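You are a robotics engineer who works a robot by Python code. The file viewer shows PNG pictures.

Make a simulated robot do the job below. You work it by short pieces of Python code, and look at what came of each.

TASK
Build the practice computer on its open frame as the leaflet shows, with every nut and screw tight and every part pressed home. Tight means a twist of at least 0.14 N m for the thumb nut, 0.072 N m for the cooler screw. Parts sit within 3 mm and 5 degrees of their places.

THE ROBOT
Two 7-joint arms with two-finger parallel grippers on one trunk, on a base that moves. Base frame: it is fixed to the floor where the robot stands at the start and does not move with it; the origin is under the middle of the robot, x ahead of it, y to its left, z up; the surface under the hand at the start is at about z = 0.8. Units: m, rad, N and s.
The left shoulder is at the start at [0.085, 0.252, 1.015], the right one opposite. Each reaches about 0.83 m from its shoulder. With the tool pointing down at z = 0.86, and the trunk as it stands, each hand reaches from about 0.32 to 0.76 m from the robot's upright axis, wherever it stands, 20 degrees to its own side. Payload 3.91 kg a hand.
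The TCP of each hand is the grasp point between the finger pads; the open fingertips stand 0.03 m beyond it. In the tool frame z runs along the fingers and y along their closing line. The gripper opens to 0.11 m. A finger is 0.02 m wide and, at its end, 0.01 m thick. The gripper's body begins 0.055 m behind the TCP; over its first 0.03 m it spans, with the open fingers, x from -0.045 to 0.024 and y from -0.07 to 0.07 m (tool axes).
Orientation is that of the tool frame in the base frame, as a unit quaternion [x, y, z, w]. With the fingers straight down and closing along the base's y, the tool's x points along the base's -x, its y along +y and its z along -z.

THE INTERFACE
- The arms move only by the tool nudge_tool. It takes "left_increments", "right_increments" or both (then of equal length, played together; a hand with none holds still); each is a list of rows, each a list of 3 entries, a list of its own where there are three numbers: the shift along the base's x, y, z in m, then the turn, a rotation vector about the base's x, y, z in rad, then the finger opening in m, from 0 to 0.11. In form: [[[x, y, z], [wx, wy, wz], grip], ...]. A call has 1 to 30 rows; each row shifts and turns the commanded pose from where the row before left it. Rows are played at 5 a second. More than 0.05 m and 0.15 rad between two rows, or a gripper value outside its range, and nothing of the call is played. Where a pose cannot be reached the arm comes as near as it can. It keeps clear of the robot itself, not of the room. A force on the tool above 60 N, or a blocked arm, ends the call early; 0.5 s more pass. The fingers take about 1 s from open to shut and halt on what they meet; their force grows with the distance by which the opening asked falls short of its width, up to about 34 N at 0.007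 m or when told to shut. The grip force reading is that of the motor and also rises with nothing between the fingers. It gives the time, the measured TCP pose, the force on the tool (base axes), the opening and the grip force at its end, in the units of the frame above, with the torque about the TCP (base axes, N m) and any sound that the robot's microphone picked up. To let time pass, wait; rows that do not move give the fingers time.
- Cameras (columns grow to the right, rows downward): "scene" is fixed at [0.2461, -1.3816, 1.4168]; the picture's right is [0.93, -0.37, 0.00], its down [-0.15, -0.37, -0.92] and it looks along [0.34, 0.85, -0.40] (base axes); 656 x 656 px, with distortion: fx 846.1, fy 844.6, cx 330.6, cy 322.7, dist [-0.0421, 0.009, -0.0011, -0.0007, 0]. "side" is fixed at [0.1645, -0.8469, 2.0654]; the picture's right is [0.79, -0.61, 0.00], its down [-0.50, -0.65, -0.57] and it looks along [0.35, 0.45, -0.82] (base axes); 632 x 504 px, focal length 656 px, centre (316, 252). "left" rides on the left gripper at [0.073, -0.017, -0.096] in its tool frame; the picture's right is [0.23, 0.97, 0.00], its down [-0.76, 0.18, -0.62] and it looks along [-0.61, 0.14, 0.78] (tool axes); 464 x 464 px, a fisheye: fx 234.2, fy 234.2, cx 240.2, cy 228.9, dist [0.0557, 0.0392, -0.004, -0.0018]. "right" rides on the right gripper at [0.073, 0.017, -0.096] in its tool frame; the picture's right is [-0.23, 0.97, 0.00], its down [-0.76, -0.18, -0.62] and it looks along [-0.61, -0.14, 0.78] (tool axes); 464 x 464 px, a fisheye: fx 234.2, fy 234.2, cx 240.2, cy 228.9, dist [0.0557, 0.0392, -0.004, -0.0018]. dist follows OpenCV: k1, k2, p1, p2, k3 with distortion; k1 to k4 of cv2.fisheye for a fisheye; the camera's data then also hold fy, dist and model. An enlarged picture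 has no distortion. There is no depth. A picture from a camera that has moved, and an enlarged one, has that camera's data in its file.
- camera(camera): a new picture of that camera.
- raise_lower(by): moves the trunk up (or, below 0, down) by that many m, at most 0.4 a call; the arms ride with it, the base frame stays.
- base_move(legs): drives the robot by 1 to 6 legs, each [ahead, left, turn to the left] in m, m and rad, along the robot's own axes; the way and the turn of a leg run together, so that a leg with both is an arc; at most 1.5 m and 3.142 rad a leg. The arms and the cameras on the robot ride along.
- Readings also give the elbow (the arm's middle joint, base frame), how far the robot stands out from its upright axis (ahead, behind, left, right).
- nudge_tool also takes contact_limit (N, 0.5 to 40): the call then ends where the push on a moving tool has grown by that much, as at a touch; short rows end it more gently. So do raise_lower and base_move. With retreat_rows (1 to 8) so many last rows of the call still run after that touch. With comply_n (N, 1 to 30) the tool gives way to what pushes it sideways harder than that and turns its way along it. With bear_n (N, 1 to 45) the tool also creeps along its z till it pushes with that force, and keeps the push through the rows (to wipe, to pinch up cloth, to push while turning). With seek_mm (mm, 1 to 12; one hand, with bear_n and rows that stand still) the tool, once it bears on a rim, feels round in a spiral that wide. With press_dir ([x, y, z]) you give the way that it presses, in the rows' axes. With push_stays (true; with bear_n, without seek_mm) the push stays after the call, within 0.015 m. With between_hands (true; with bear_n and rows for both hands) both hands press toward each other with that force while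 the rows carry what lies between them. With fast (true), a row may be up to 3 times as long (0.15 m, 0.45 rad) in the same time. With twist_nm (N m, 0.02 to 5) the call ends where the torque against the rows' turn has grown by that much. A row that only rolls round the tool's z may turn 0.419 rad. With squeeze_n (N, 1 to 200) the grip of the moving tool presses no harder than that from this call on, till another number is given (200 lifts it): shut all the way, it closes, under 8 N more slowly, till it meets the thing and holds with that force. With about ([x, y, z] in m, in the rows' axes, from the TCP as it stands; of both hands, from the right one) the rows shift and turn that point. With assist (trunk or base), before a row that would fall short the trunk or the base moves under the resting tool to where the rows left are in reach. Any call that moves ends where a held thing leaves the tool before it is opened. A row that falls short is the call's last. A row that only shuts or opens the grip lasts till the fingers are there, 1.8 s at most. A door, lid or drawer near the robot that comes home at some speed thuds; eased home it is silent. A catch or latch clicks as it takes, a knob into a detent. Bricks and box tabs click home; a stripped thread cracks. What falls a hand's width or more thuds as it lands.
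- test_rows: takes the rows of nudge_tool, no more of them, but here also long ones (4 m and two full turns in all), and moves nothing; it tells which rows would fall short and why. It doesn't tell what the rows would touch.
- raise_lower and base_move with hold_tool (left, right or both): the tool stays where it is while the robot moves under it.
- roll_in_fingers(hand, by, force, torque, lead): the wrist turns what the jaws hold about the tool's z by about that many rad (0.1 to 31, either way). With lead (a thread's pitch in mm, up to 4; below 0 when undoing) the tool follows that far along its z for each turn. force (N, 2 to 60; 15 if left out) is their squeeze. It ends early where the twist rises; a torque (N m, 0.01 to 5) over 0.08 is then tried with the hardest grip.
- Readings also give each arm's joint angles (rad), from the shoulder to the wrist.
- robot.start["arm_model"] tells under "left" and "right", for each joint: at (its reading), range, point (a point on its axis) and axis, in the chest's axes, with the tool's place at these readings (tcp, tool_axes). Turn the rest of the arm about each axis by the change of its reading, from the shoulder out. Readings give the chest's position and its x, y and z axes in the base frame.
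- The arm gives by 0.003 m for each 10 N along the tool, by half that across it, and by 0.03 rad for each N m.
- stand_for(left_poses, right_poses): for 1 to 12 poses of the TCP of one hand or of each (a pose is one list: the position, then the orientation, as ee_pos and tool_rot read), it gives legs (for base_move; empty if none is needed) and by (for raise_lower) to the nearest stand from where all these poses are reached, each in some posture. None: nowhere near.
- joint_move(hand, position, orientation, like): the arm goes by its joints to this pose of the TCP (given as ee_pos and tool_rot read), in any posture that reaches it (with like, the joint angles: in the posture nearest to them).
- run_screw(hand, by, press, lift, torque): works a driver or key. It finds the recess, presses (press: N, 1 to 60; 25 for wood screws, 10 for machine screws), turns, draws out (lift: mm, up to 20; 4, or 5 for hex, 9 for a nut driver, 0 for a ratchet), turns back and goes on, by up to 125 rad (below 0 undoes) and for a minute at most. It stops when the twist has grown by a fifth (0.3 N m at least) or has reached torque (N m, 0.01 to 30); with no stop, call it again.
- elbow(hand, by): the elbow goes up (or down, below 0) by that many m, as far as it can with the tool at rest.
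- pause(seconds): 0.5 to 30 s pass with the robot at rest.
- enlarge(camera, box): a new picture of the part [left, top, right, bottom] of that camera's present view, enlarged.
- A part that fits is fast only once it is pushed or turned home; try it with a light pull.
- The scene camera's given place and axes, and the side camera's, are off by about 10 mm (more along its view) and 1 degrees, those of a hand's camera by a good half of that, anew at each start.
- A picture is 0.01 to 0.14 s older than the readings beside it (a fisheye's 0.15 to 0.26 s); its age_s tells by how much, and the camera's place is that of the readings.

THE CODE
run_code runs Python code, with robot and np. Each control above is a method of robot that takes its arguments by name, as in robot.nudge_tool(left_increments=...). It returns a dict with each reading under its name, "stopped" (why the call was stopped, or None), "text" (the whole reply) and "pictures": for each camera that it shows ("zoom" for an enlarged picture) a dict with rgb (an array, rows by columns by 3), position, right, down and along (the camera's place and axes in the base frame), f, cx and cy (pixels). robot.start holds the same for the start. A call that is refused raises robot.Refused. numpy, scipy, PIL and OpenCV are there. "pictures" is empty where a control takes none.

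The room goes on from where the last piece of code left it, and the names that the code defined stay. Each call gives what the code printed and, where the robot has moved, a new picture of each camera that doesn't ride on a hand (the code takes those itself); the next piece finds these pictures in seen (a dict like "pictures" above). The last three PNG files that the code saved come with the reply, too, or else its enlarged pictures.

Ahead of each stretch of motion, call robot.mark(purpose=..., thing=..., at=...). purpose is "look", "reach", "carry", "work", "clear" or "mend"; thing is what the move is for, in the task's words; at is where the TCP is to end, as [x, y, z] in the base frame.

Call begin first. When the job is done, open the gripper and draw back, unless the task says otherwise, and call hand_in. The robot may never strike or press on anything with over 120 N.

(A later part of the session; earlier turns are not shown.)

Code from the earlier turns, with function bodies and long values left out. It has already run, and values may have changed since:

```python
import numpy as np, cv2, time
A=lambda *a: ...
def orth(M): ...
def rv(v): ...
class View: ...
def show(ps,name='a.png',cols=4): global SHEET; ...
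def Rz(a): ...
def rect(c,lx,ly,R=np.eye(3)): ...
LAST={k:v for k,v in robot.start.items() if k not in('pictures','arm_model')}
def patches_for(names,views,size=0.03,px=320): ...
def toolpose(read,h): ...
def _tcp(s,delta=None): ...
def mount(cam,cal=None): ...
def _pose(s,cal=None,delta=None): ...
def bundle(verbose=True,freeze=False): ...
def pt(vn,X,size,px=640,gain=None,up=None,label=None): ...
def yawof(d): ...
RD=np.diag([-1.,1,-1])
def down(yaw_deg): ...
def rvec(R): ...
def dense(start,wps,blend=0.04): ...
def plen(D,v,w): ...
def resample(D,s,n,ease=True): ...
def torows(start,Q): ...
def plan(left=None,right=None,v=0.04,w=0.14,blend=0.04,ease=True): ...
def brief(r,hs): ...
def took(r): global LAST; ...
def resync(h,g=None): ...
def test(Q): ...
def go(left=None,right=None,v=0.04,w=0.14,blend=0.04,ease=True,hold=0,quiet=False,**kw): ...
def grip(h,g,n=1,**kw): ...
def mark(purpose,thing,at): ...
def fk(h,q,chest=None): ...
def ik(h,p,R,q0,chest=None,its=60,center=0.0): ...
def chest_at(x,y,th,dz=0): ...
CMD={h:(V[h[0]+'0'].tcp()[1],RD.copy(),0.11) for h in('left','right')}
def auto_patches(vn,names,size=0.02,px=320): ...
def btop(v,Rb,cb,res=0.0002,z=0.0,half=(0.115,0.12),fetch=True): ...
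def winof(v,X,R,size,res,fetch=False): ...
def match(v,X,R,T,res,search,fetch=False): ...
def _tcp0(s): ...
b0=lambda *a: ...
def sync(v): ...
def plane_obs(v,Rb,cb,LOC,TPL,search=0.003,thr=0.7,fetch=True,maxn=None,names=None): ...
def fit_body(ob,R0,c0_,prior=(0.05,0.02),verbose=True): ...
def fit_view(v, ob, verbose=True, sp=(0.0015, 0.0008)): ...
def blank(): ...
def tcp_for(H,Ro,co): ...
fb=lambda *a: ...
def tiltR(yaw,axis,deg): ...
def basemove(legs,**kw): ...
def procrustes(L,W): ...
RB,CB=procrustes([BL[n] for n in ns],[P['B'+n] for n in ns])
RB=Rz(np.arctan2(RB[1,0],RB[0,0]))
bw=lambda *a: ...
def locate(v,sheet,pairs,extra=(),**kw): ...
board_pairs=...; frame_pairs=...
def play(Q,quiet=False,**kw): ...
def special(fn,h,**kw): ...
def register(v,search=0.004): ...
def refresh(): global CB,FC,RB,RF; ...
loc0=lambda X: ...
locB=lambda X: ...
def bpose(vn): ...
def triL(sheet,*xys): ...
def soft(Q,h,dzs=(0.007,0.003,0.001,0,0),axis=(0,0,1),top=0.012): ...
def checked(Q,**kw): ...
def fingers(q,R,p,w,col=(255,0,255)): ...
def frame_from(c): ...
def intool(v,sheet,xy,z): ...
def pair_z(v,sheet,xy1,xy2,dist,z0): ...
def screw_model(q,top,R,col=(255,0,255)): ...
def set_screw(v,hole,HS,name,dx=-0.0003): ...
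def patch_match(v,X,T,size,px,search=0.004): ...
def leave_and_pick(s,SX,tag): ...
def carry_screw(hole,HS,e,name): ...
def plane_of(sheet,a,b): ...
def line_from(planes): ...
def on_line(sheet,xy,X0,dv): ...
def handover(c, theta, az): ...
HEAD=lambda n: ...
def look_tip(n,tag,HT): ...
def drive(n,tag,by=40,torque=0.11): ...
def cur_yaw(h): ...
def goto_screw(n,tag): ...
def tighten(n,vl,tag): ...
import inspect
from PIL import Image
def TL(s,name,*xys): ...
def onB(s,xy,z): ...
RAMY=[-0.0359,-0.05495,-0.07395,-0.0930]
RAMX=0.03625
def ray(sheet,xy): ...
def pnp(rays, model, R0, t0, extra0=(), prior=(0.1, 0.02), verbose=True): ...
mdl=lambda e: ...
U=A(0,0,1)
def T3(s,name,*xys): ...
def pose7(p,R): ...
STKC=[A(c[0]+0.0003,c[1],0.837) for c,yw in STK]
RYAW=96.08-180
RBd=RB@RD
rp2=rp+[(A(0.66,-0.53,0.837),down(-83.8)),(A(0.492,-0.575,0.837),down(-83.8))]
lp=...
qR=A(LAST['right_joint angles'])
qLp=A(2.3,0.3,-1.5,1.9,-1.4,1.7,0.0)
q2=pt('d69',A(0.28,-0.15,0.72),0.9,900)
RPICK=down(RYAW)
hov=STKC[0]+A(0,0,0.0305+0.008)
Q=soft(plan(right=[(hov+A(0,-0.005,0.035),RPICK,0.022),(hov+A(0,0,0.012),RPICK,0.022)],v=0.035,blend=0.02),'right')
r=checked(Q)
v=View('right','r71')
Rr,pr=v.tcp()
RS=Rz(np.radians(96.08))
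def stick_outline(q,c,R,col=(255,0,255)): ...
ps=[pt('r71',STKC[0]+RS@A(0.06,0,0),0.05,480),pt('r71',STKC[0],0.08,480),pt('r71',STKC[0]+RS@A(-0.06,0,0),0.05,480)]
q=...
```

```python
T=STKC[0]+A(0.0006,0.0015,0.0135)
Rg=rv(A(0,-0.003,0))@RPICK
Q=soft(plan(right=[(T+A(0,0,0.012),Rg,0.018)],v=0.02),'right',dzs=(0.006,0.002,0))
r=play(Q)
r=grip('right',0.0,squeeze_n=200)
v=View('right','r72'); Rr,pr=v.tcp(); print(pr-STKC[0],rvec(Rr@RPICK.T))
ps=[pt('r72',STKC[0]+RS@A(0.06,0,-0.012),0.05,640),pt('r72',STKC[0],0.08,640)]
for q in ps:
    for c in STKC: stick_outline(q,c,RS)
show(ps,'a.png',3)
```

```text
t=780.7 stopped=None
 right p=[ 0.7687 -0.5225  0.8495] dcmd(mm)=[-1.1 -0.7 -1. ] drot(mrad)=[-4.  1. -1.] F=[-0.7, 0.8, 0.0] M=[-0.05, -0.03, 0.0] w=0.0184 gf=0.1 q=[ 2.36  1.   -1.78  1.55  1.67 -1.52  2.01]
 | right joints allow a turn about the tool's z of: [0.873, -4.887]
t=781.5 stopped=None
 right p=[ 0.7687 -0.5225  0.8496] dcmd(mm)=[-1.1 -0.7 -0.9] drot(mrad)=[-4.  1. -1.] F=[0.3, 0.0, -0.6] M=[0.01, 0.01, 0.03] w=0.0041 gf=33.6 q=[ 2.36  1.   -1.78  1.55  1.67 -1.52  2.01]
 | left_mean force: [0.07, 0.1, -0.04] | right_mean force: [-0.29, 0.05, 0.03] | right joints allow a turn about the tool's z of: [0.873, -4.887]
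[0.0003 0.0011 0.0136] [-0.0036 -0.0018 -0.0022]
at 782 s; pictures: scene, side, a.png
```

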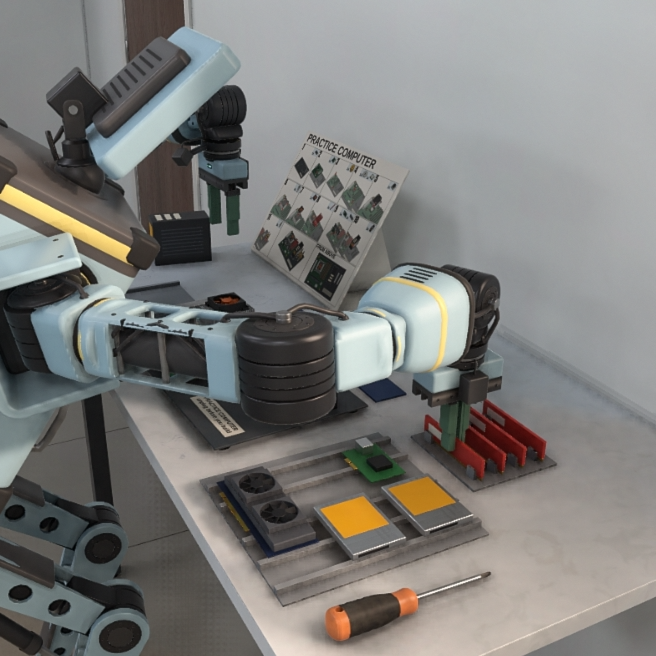

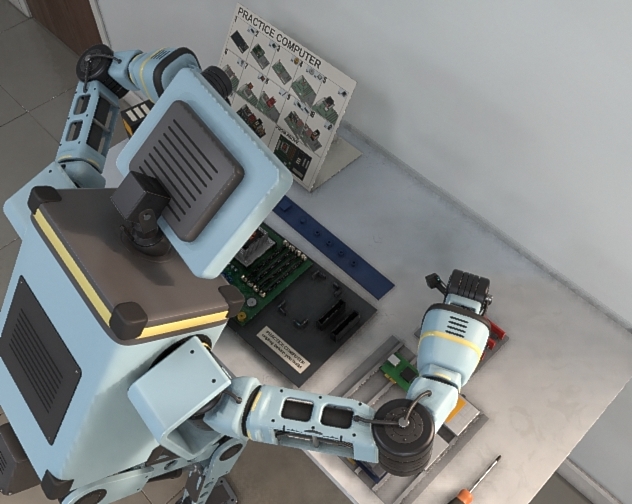

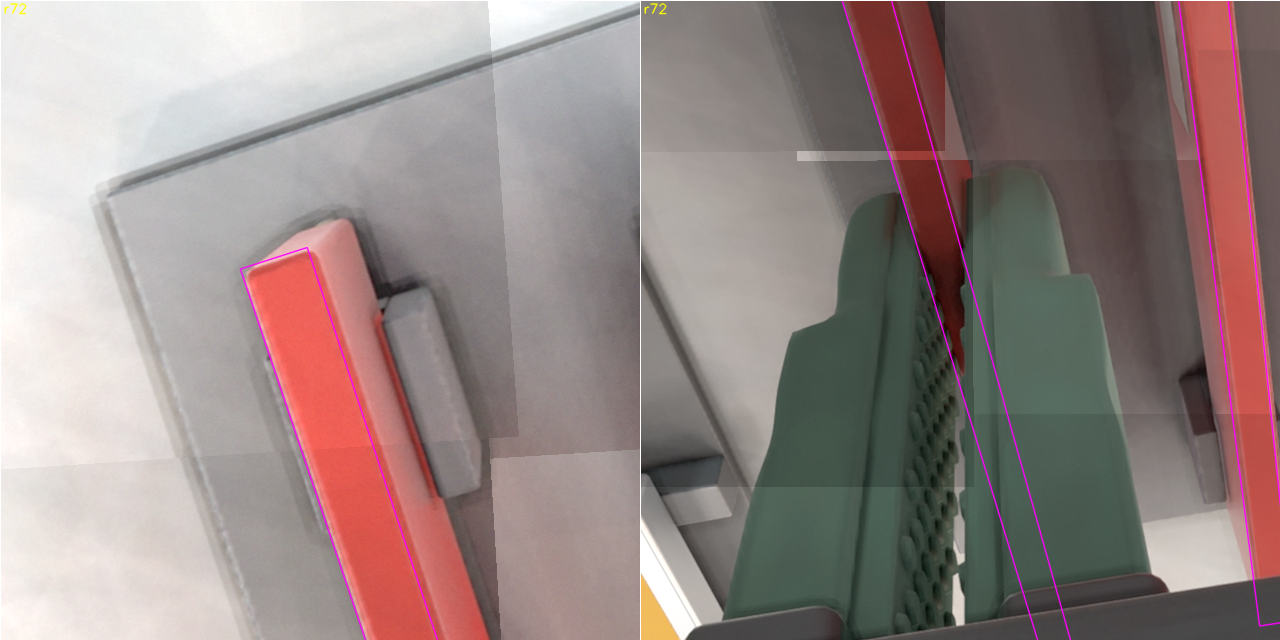

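```python
SH=0.031
ST=Rr.T@(STKC[0]-pr); ST[1]=0; SR=rvec(Rr.T@RPICK); print(ST,SR)   # stick top centre in tool, stick tilt in tool
Rin=rv(A(0,SR[1],0))
def slot_pose(k,zb):
    R=RBd@Rin.T; return bw(RAMX,RAMY[k],zb+SH)-R@ST,R
p,R,_=CMD['right']
hov,Rs=slot_pose(0,0.0215)
mark('carry','RAM stick',slot_pose(0,0.001)[0])
Q=plan(right=[(p+A(0,0,0.015),R,0.0),(p+A(0,0,0.065),R,0.0),(hov+A(0.012,-0.07,0.04),Rs,0.0),(hov+A(0,0,0.025),Rs,0.0),(hov+A(0,0,0.012),Rs,0.0)],v=0.04,w=0.14,blend=0.025)
Q=soft(Q,'right',dzs=(0.007,0.003,0.001,0,0,0))
for p_,R_,g in Q['right'][:6]: print(np.round(p_,3),np.round(rvec(R_@R.T),2))
r=checked(Q)
v=View('right','r73'); fit_view(v,board_pairs(v)+frame_pairs(v)); Rr,pr=v.tcp()
def stick_now(Rr,pr):
    Rk=Rr@Rin@RD.T; return Rk,pr+Rr@ST
Rk,ck=stick_now(Rr,pr); print('top centre local',(ck-CB)@RB*1000,'rot',rvec(RB.T@Rk)*1000)
ps=[pt('r73',ck+Rk@A(-0.0665,0,-0.02),0.05,640),pt('r73',ck+Rk@A(0,0,-0.02),0.12,640)]
for q in ps: stick_outline(q,ck,Rk); stick_outline(q,ck-Rk[:,2]*0.0255,Rk,(0,255,255))
show(ps,'a.png',2)
```

```text
[-0.001   0.      0.0136] [ 0.0014  0.0037 -0.0022]
[ 0.77  -0.522  0.866] [0. 0. 0.]
[ 0.77  -0.521  0.897] [-0. -0.  0.]
[ 0.758 -0.499  0.917] [-0.   -0.    0.11]
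[ 0.744 -0.472  0.918] [-0.   -0.    0.25]
[ 0.73  -0.444  0.919] [-0.   -0.    0.38]
[ 0.716 -0.417  0.921] [-0.   -0.    0.52]
test 23 rows: every row is in reach
t=786.2 stopped=None
 right p=[ 0.5875 -0.1205  0.8926] dcmd(mm)=[0.1 0.5 0.6] drot(mrad)=[-4. -1. -1.] F=[0.0, 0.6, -1.2] M=[-0.01, 0.0, 0.0] w=0.0041 gf=34.1 q=[ 2.43  0.2  -1.59  1.95  1.8  -1.52  1.58]
 | left_mean force: [0.07, -0.42, 0.29] | right_mean force: [0.11, 0.17, -0.58] | right joints allow a turn about the tool's z of: [1.571, -4.538]
r73 n 29 median mm 0.05 out 0 delta [ 0.9 -0.2 -0.3 -0.2 -1.2  0.2] tcp [ 0.5881 -0.1208  0.8933] err vs cmd [0.72 0.2  1.36] [-3.1 -0.8 -2.6]
top centre local [ 36.9934 -35.865   53.8625] rot [-3.1926 -0.3076 -2.6262]
at 786 s; pictures: scene, side, a.png
```

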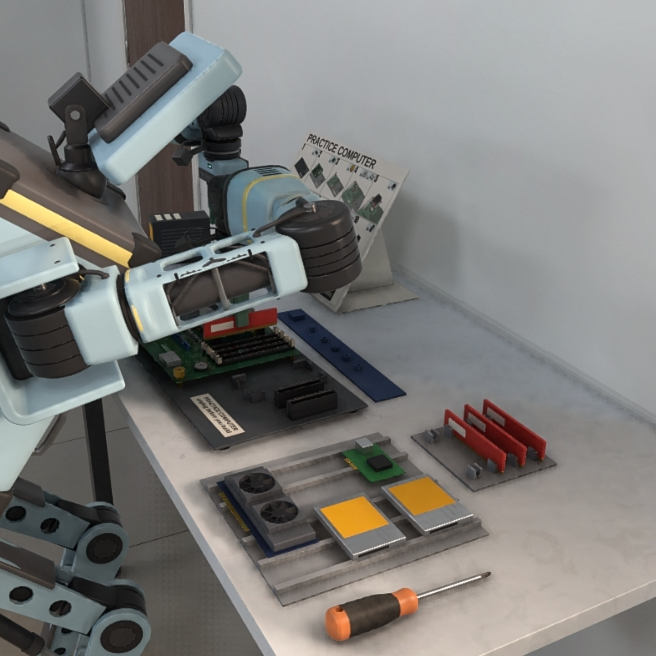

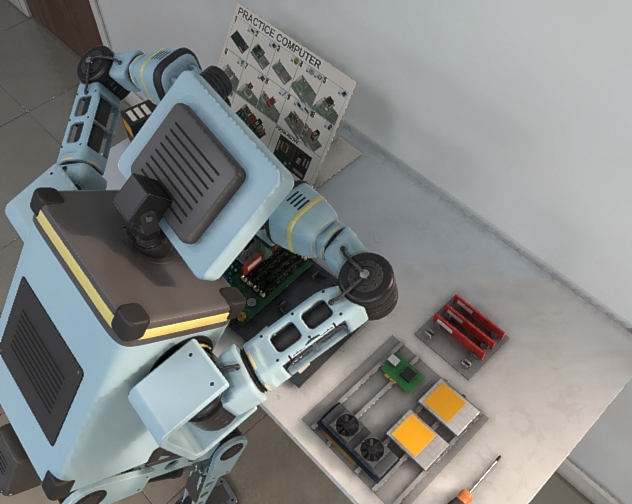

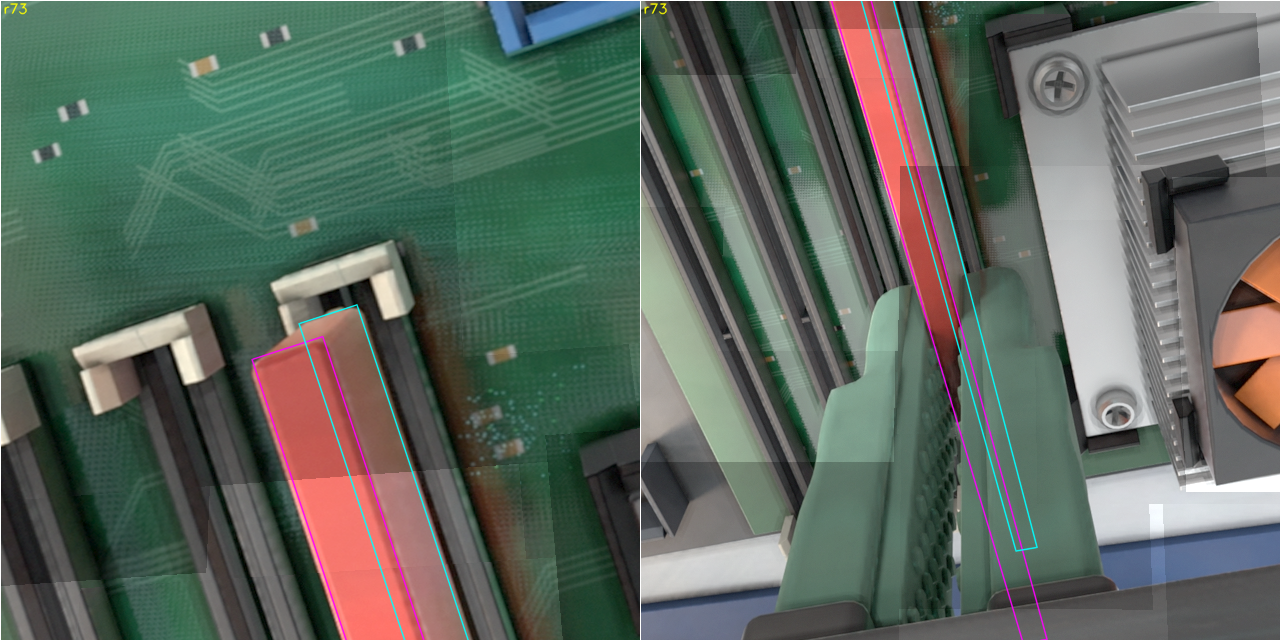

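```python
View('scene','c73')
q=pt('c73',ck-A(0,0,0.025),0.17,1200,gain=1.6); 
q.line([ck+Rk@A(-0.0665,-0.0025,0),ck+Rk@A(0.0665,-0.0025,0),ck+Rk@A(0.0665,-0.0025,-0.0255),ck+Rk@A(-0.0665,-0.0025,-0.0255)])
q.dots([ck+Rk@A(0.008,0,-0.031),ck+Rk@A(-0.06,0,-0.031),ck+Rk@A(0.06,0,-0.031),bw(0.04425,RAMY[0],0.0056),bw(0.1057,RAMY[0]-0.0055,0.0166),bw(-0.0332,RAMY[0]-0.0055,0.0166)],col=(0,255,255))
show([q],'a.png',1)
```

```text
at 786 s; pictures: a.png
```

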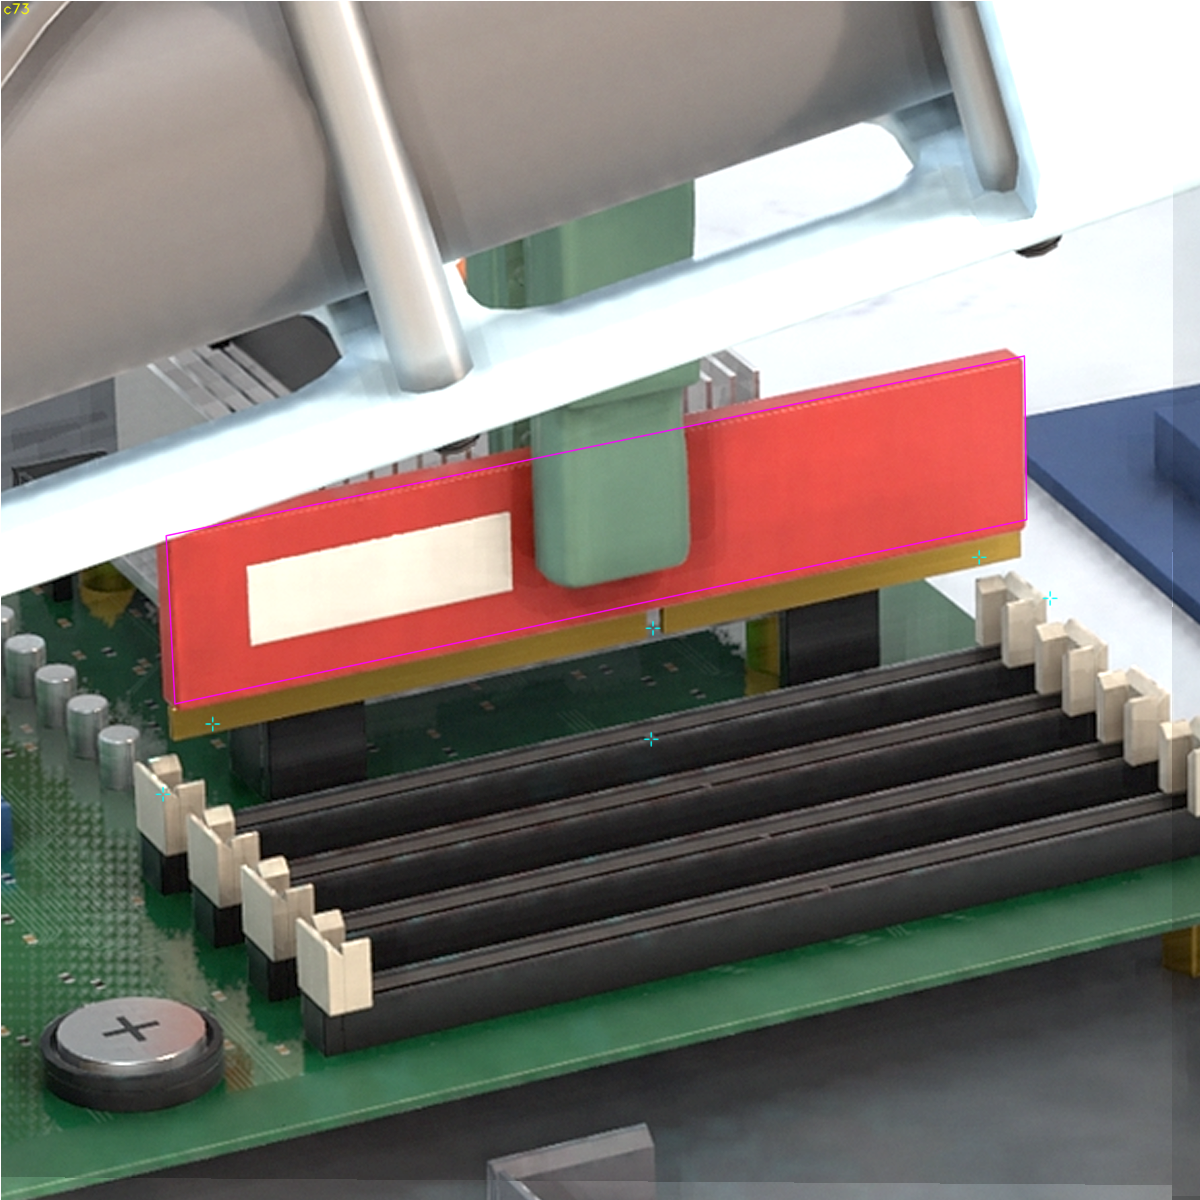

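```python
SH=0.0313
def stick_corr(k,Rr,pr,gain=1.0):
    # returns the commanded pose that would put the stick's bottom at local z=0 in slot k
    Rk,ck=stick_now(Rr,pr); p,R,g=CMD['right']
    dR=rv(rvec(RB@Rk.T)*gain); bot=ck-Rk[:,2]*SH
    pt_=bw(RAMX,RAMY[k],0)+dR@(pr-bot)
    return p+(pt_-pr),dR@R
T0,R0=stick_corr(0,Rr,pr,0.8)
mark('carry','RAM stick',T0+A(0,0,0.001))
zs=[0.0205,0.019,0.017,0.0145,0.012,0.0095,0.007,0.005,0.003,0.001,-0.001,-0.003]
r=play({'right':[(T0+A(0,0,z),R0,0.0) for z in zs]},contact_limit=4.0)
v=View('right','r74'); fit_view(v,board_pairs(v)+frame_pairs(v)); Rr,pr=v.tcp()
Rk,ck=stick_now(Rr,pr); print('bottom centre local',(ck-Rk[:,2]*SH-CB)@RB*1000,'rot',rvec(RB.T@Rk)*1000)
View('scene','c74')
ps=[pt('r74',ck+Rk@A(-0.0665,0,-0.02),0.05,720),pt('c74',ck-A(0,0,0.015),0.17,720,gain=1.6)]
for q in ps: stick_outline(q,ck,Rk)
show(ps,'a.png',2)
```

```text
t=787.9 stopped=stopped in row 6 (right hand): the force on the tool changed by as much as was asked; the commanded pose now lies on the row's line, as far along as the tool got
 right p=[ 0.5875 -0.1207  0.8826] dcmd(mm)=[ 0.8  0.5 -0.5] drot(mrad)=[-8. -5. -7.] F=[3.0, -1.1, -0.8] M=[0.0, -0.12, -0.02] w=0.0041 gf=34.0 q=[ 2.41  0.2  -1.6   1.96  1.78 -1.5   1.6 ]
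 | right joints allow a turn about the tool's z of: [1.571, -4.538] | stopped in row 6 (right hand): the force on the tool changed by as much as was asked; the commanded pose now lies on the row's line, as far along as the tool got
r74 n 25 median mm 0.04 out 0 delta [ 1.1 -0.6  0.8 -1.1 -1.1  0.1] tcp [ 0.5869 -0.1211  0.8837] err vs cmd [0.21 0.08 0.56] [-5.8 -5.4 -5.3]
bottom centre local [ 35.9135 -36.0892  12.9462] rot [-4.037  -4.18   -3.2131]
at 788 s; pictures: scene, side, a.png
```

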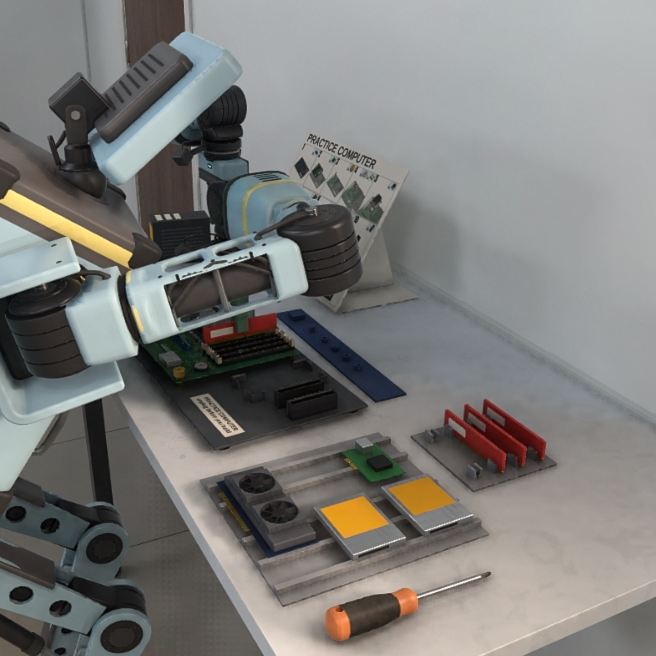

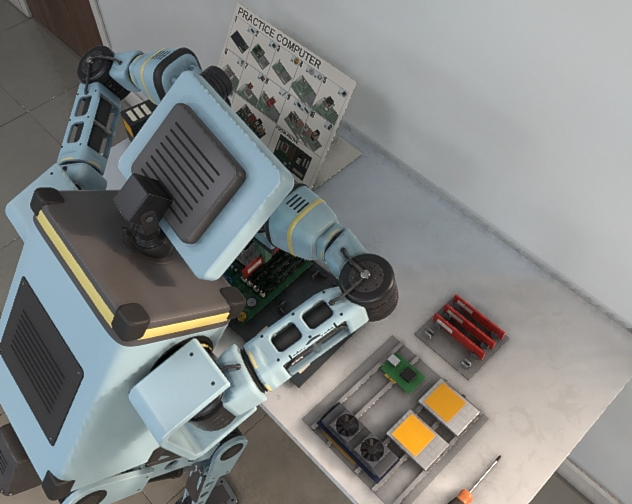

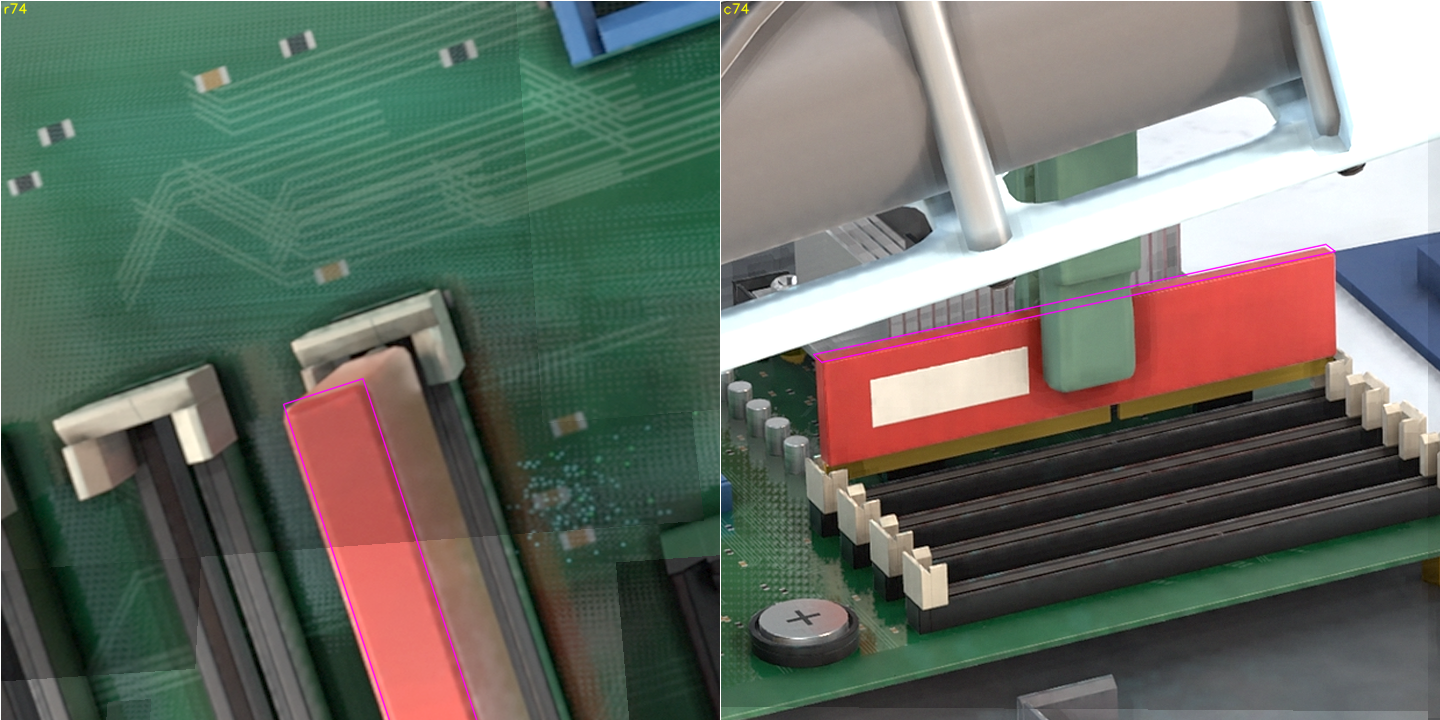

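```python
T0=T0+RB@A(0.001,0,0); R0=rv(RB@A(0.002,0.002,0.002))@R0
zs=[0.0115,0.0095,0.0075,0.0055,0.0035,0.0015,-0.0005,-0.0025,-0.0045]
r=play({'right':[(T0+A(0,0,z),R0,0.0) for z in zs]},contact_limit=7.0)
v=View('right','r75'); fit_view(v,board_pairs(v)+frame_pairs(v)); Rr,pr=v.tcp()
Rk,ck=stick_now(Rr,pr); print('bottom centre local',(ck-Rk[:,2]*SH-CB)@RB*1000,'rot',rvec(RB.T@Rk)*1000)
View('scene','c75')
ps=[pt('r75',ck+Rk@A(-0.0665,0,-0.02),0.05,720),pt('c75',ck-A(0,0,0.015),0.17,720,gain=1.6)]
for q in ps: stick_outline(q,ck,Rk)
show(ps,'a.png',2)
```

```text
t=789.3 stopped=stopped in row 4 (right hand): the force on the tool changed by as much as was asked; the commanded pose now lies on the row's line, as far along as the tool got
 right p=[ 0.5875 -0.1207  0.8807] dcmd(mm)=[-0.2  0.4  0. ] drot(mrad)=[ 4. -3.  1.] F=[0.4, 0.5, -5.4] M=[0.08, -0.04, 0.0] w=0.0041 gf=34.5 q=[ 2.4   0.21 -1.6   1.97  1.77 -1.5   1.58]
 | right joints allow a turn about the tool's z of: [1.571, -4.538] | stopped in row 4 (right hand): the force on the tool changed by as much as was asked; the commanded pose now lies on the row's line, as far along as the tool got
r75 n 28 median mm 0.05 out 0 delta [ 1.4 -0.7  0.2 -0.3 -0.8  0.1] tcp [ 0.5871 -0.1214  0.8811] err vs cmd [-0.54 -0.37  0.39] [ 3.7 -2.9  0.6]
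bottom centre local [ 35.9647 -35.8759  10.3243] rot [ 7.7309 -1.1953  4.6902]
at 789 s; pictures: scene, side, a.png
```

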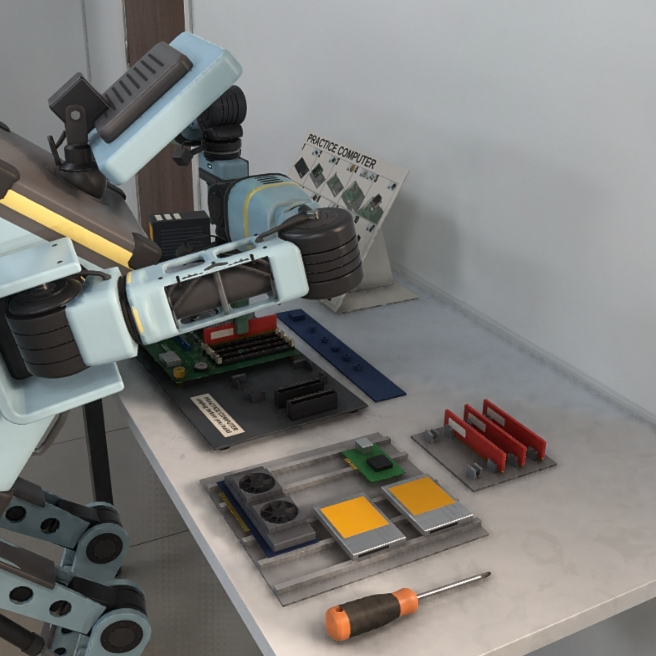

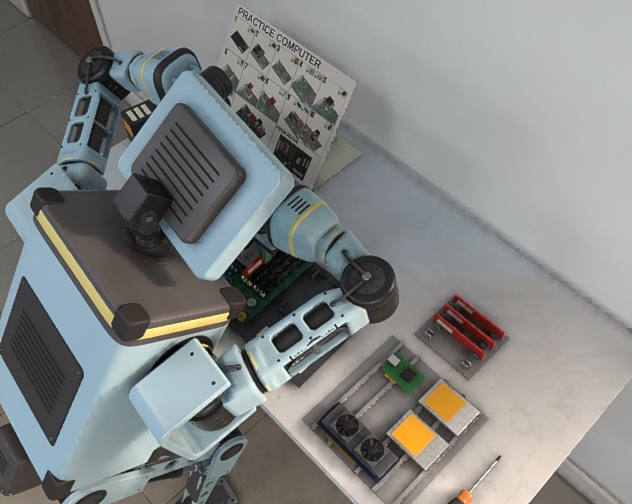

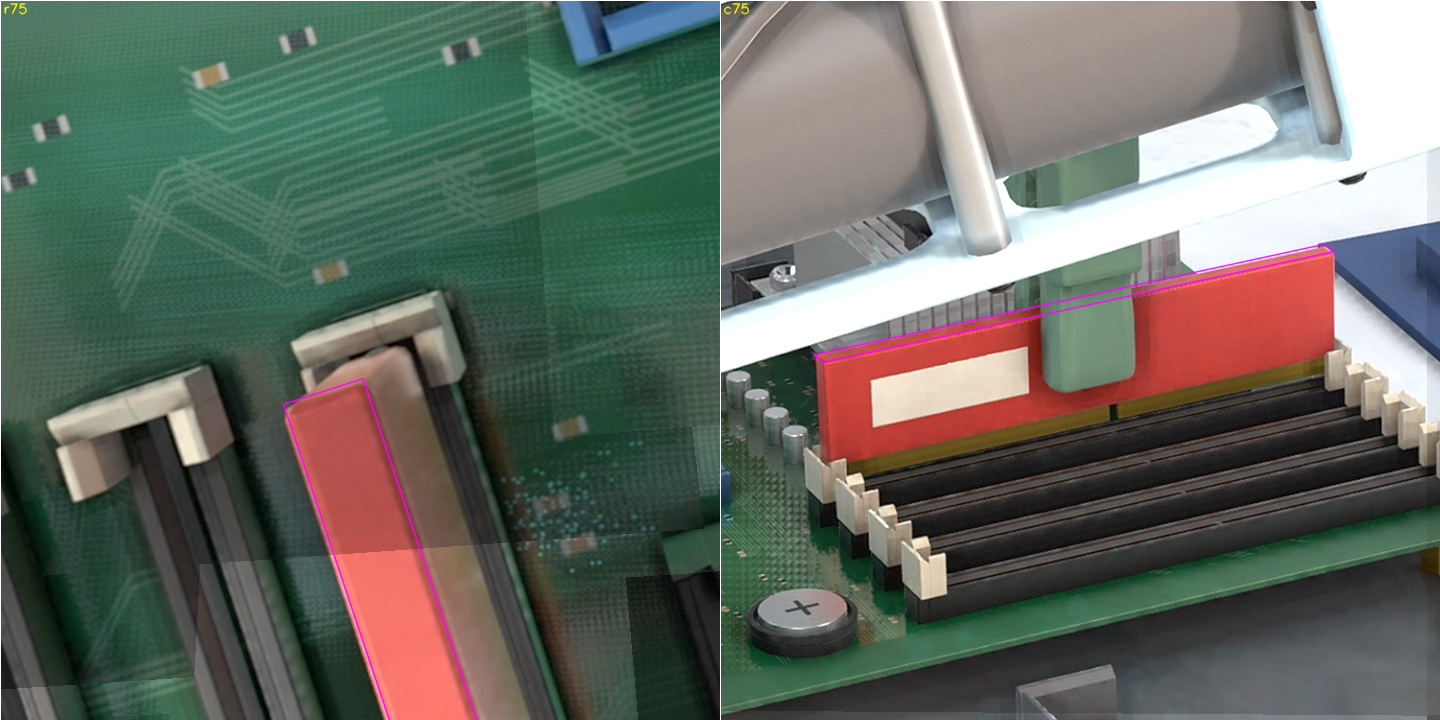

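```python
View('side','d75'); View('left','l75')
ps=[pt('c75',bw(-0.03,RAMY[0],0.014),0.04,600,gain=1.6),pt('c75',bw(0.044,RAMY[0],0.010),0.04,600,gain=2.2),pt('c75',bw(0.10,RAMY[0],0.014),0.04,600,gain=1.6),
    pt('l75',bw(-0.03,RAMY[0],0.014),0.05,600,up=U),pt('l75',bw(0.10,RAMY[0],0.014),0.05,600,up=U),pt('d75',bw(0.0,RAMY[0],0.014),0.12,600)]
show(ps,'a.png',3)
```

```text
at 789 s; pictures: a.png
```

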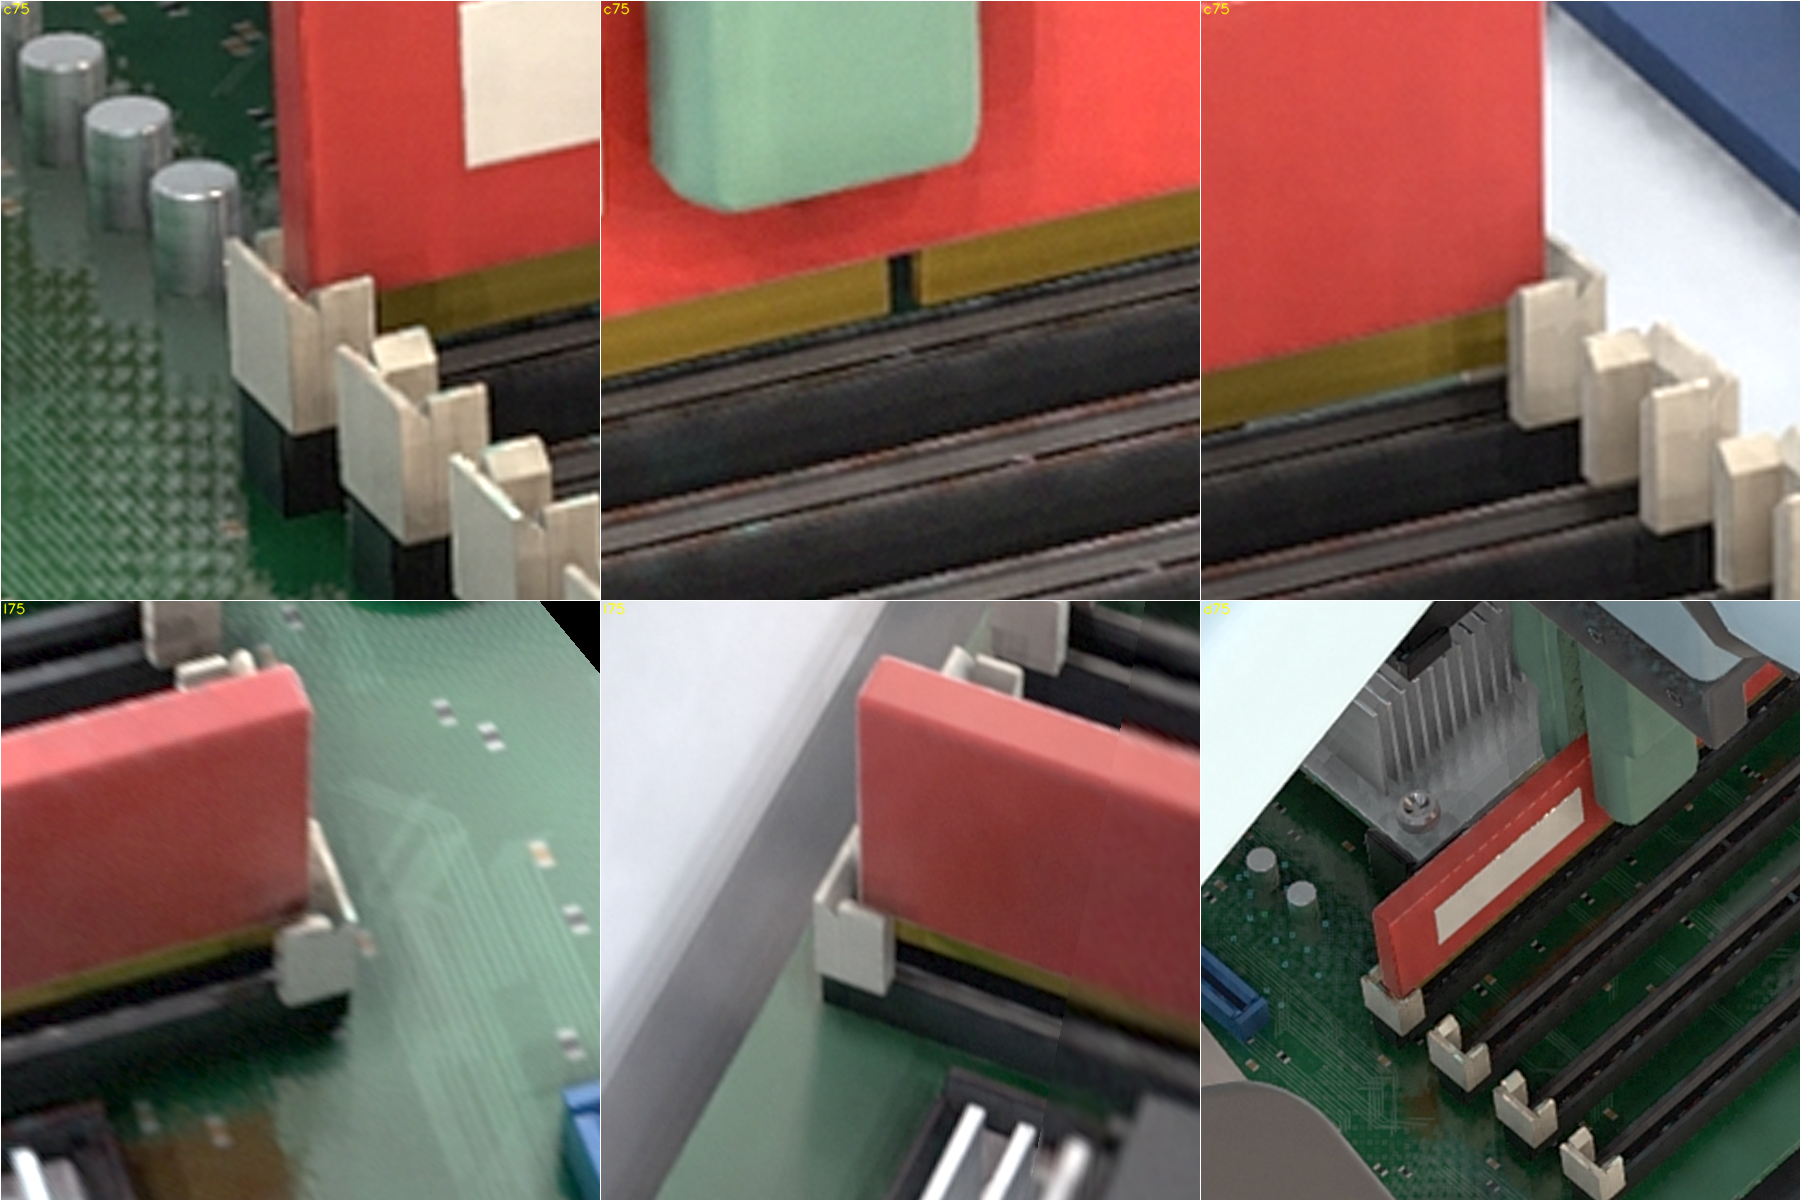

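```python
mark('work','RAM stick',T0+A(0,0,0.002))
zs=list(np.arange(0.008,-0.0141,-0.002))
r=play({'right':[(T0+A(0,0,z),R0,0.0) for z in zs]},contact_limit=25.0)
v=View('right','r76'); fit_view(v,board_pairs(v)+frame_pairs(v)); Rr,pr=v.tcp()
Rk,ck=stick_now(Rr,pr); print('bottom centre local',(ck-Rk[:,2]*SH-CB)@RB*1000,'rot',rvec(RB.T@Rk)*1000)
View('scene','c76')
ps=[pt('r76',ck+Rk@A(-0.0665,0,-0.02),0.05,720),pt('c76',ck-A(0,0,0.015),0.17,720,gain=1.6)]
for q in ps: stick_outline(q,ck,Rk)
show(ps,'a.png',2)
```

```text
t=792.0 stopped=stopped in row 11 (right hand): the force on the tool changed by as much as was asked; the commanded pose now lies on the row's line, as far along as the tool got
 right p=[ 0.5875 -0.1214  0.8727] dcmd(mm)=[-0.2 -0.3 -0.2] drot(mrad)=[-0. -3. -1.] F=[-3.4, -0.3, -1.0] M=[0.03, -0.03, -0.02] w=0.0041 gf=33.5 q=[ 2.38  0.21 -1.61  1.97  1.75 -1.49  1.59]
 | right joints allow a turn about the tool's z of: [1.396, -4.538] | heard: snap | stopped in row 11 (right hand): the force on the tool changed by as much as was asked; the commanded pose now lies on the row's line, as far along as the tool got
r76 n 26 median mm 0.05 out 0 delta [ 0.9 -0.4 -0.1 -0.6 -1.   0.4] tcp [ 0.5872 -0.1213  0.8734] err vs cmd [-0.5  -0.23  0.53] [ 1.4 -3.4 -0.2]
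bottom centre local [ 36.0367 -35.8526   2.6834] rot [ 5.3364 -1.3406  3.9404]
at 792 s; pictures: scene, side, a.png
```

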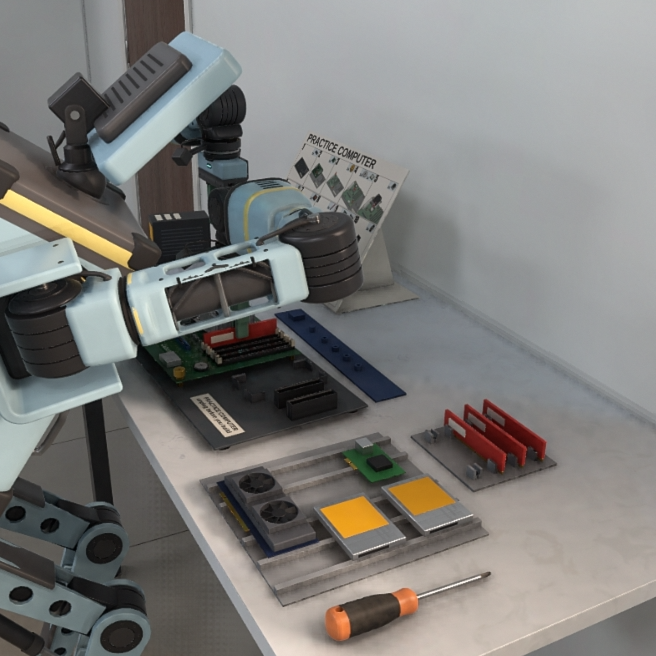

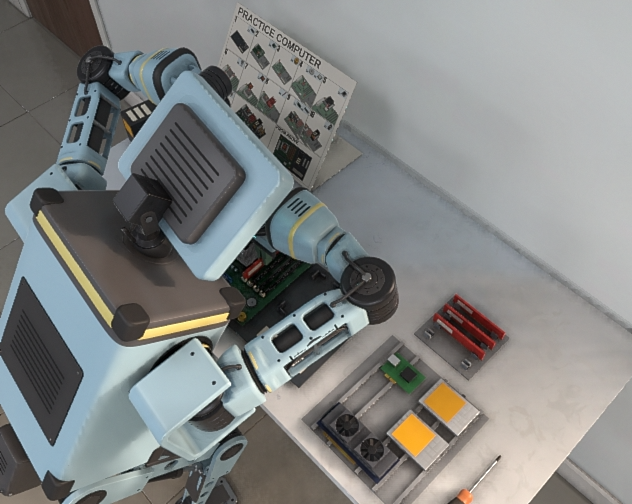

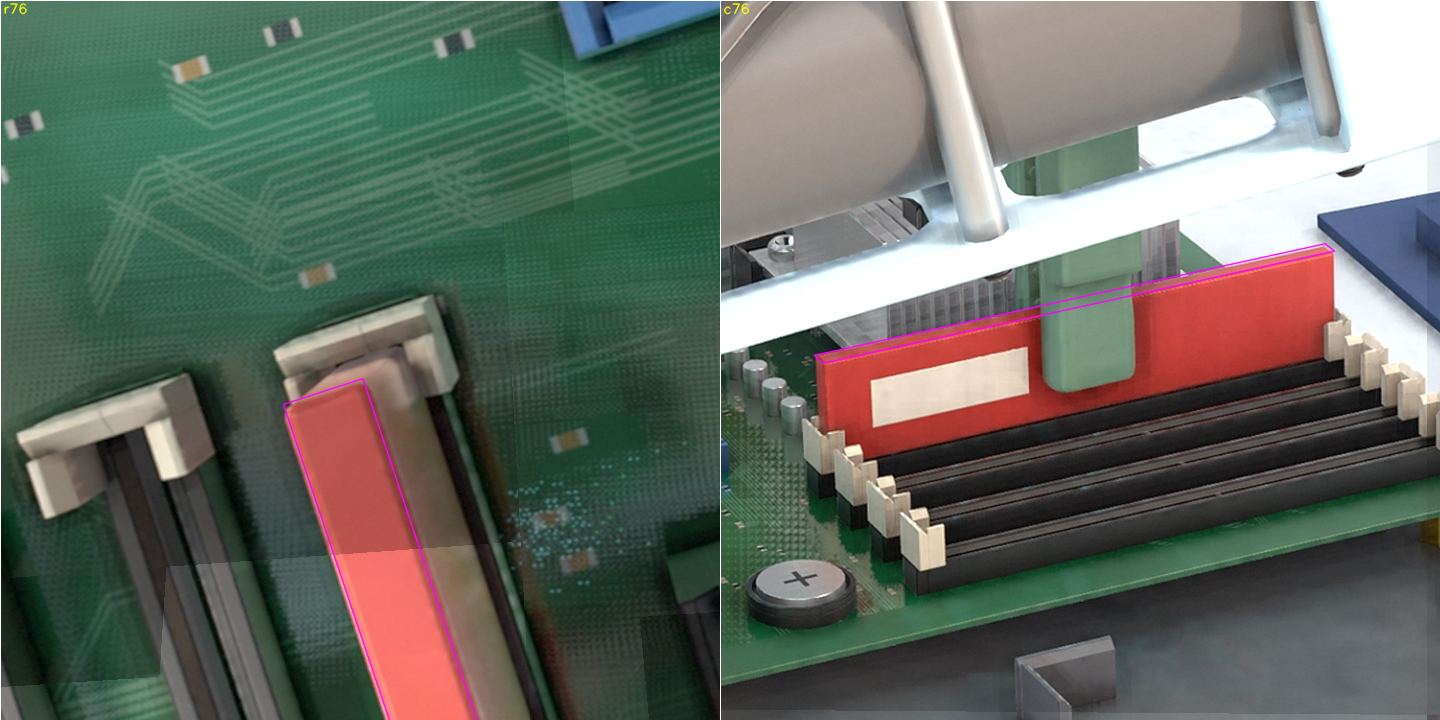

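```python
VN=[77]
def nv(cam):
    n=cam[0].replace('s','c' if cam=='scene' else 'd')+str(VN[0]); VN[0]+=1; return View(cam,n)
def to_stick(k):
    p,R,_=CMD['right']
    mark('clear','RAM stick',p+A(0,0,0.04))
    grip('right',0.0095,quiet=True) if 'quiet' in inspect.signature(go).parameters else grip('right',0.0095)
    T=STKC[k]+A(0.0006,0.001,0.0135)
    mark('reach','RAM stick',T)
    Q=plan(right=[(p+A(0,0,0.022),R,0.0095),(p+A(0,-0.005,0.05),R,0.0095),(T+A(-0.01,0.03,0.065),RPICK,0.02),(T+A(0,0,0.04),RPICK,0.02),(T+A(0,0,0.012),RPICK,0.02)],v=0.04,w=0.14,blend=0.02)
    Q=soft(Q,'right',dzs=(0.007,0.003,0.001,0,0))
    r=checked(Q)
    v=nv('right'); Rr,pr=v.tcp(); print('tcp - stick',np.round((pr-STKC[k])*1000,1),np.round(rvec(Rr@RPICK.T)*1000,1))
    ps=[pt(v.name,STKC[k]+RS@A(0.06,0,-0.012),0.05,480),pt(v.name,STKC[k],0.08,480)]
    for q in ps:
        for c in STKC[k:]: stick_outline(q,c,RS)
    show(ps,'a.png',3)
to_stick(1)
```

```text
test 21 rows: every row is in reach
t=797.0 stopped=None
 right p=[ 0.803  -0.5184  0.852 ] dcmd(mm)=[-0.6  0.1  1.5] drot(mrad)=[ 0.  0. -0.] F=[0.8, -0.2, -0.3] M=[0.0, 0.04, -0.01] w=0.0200 gf=0.1 q=[ 2.35  0.9  -1.76  1.39  1.69 -1.54  1.94]
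 | right joints allow a turn about the tool's z of: [1.047, -4.887]
tcp - stick [-0.1  1.2 14.8] [-1.   1.   0.6]
at 797 s; pictures: scene, side, a.png
```

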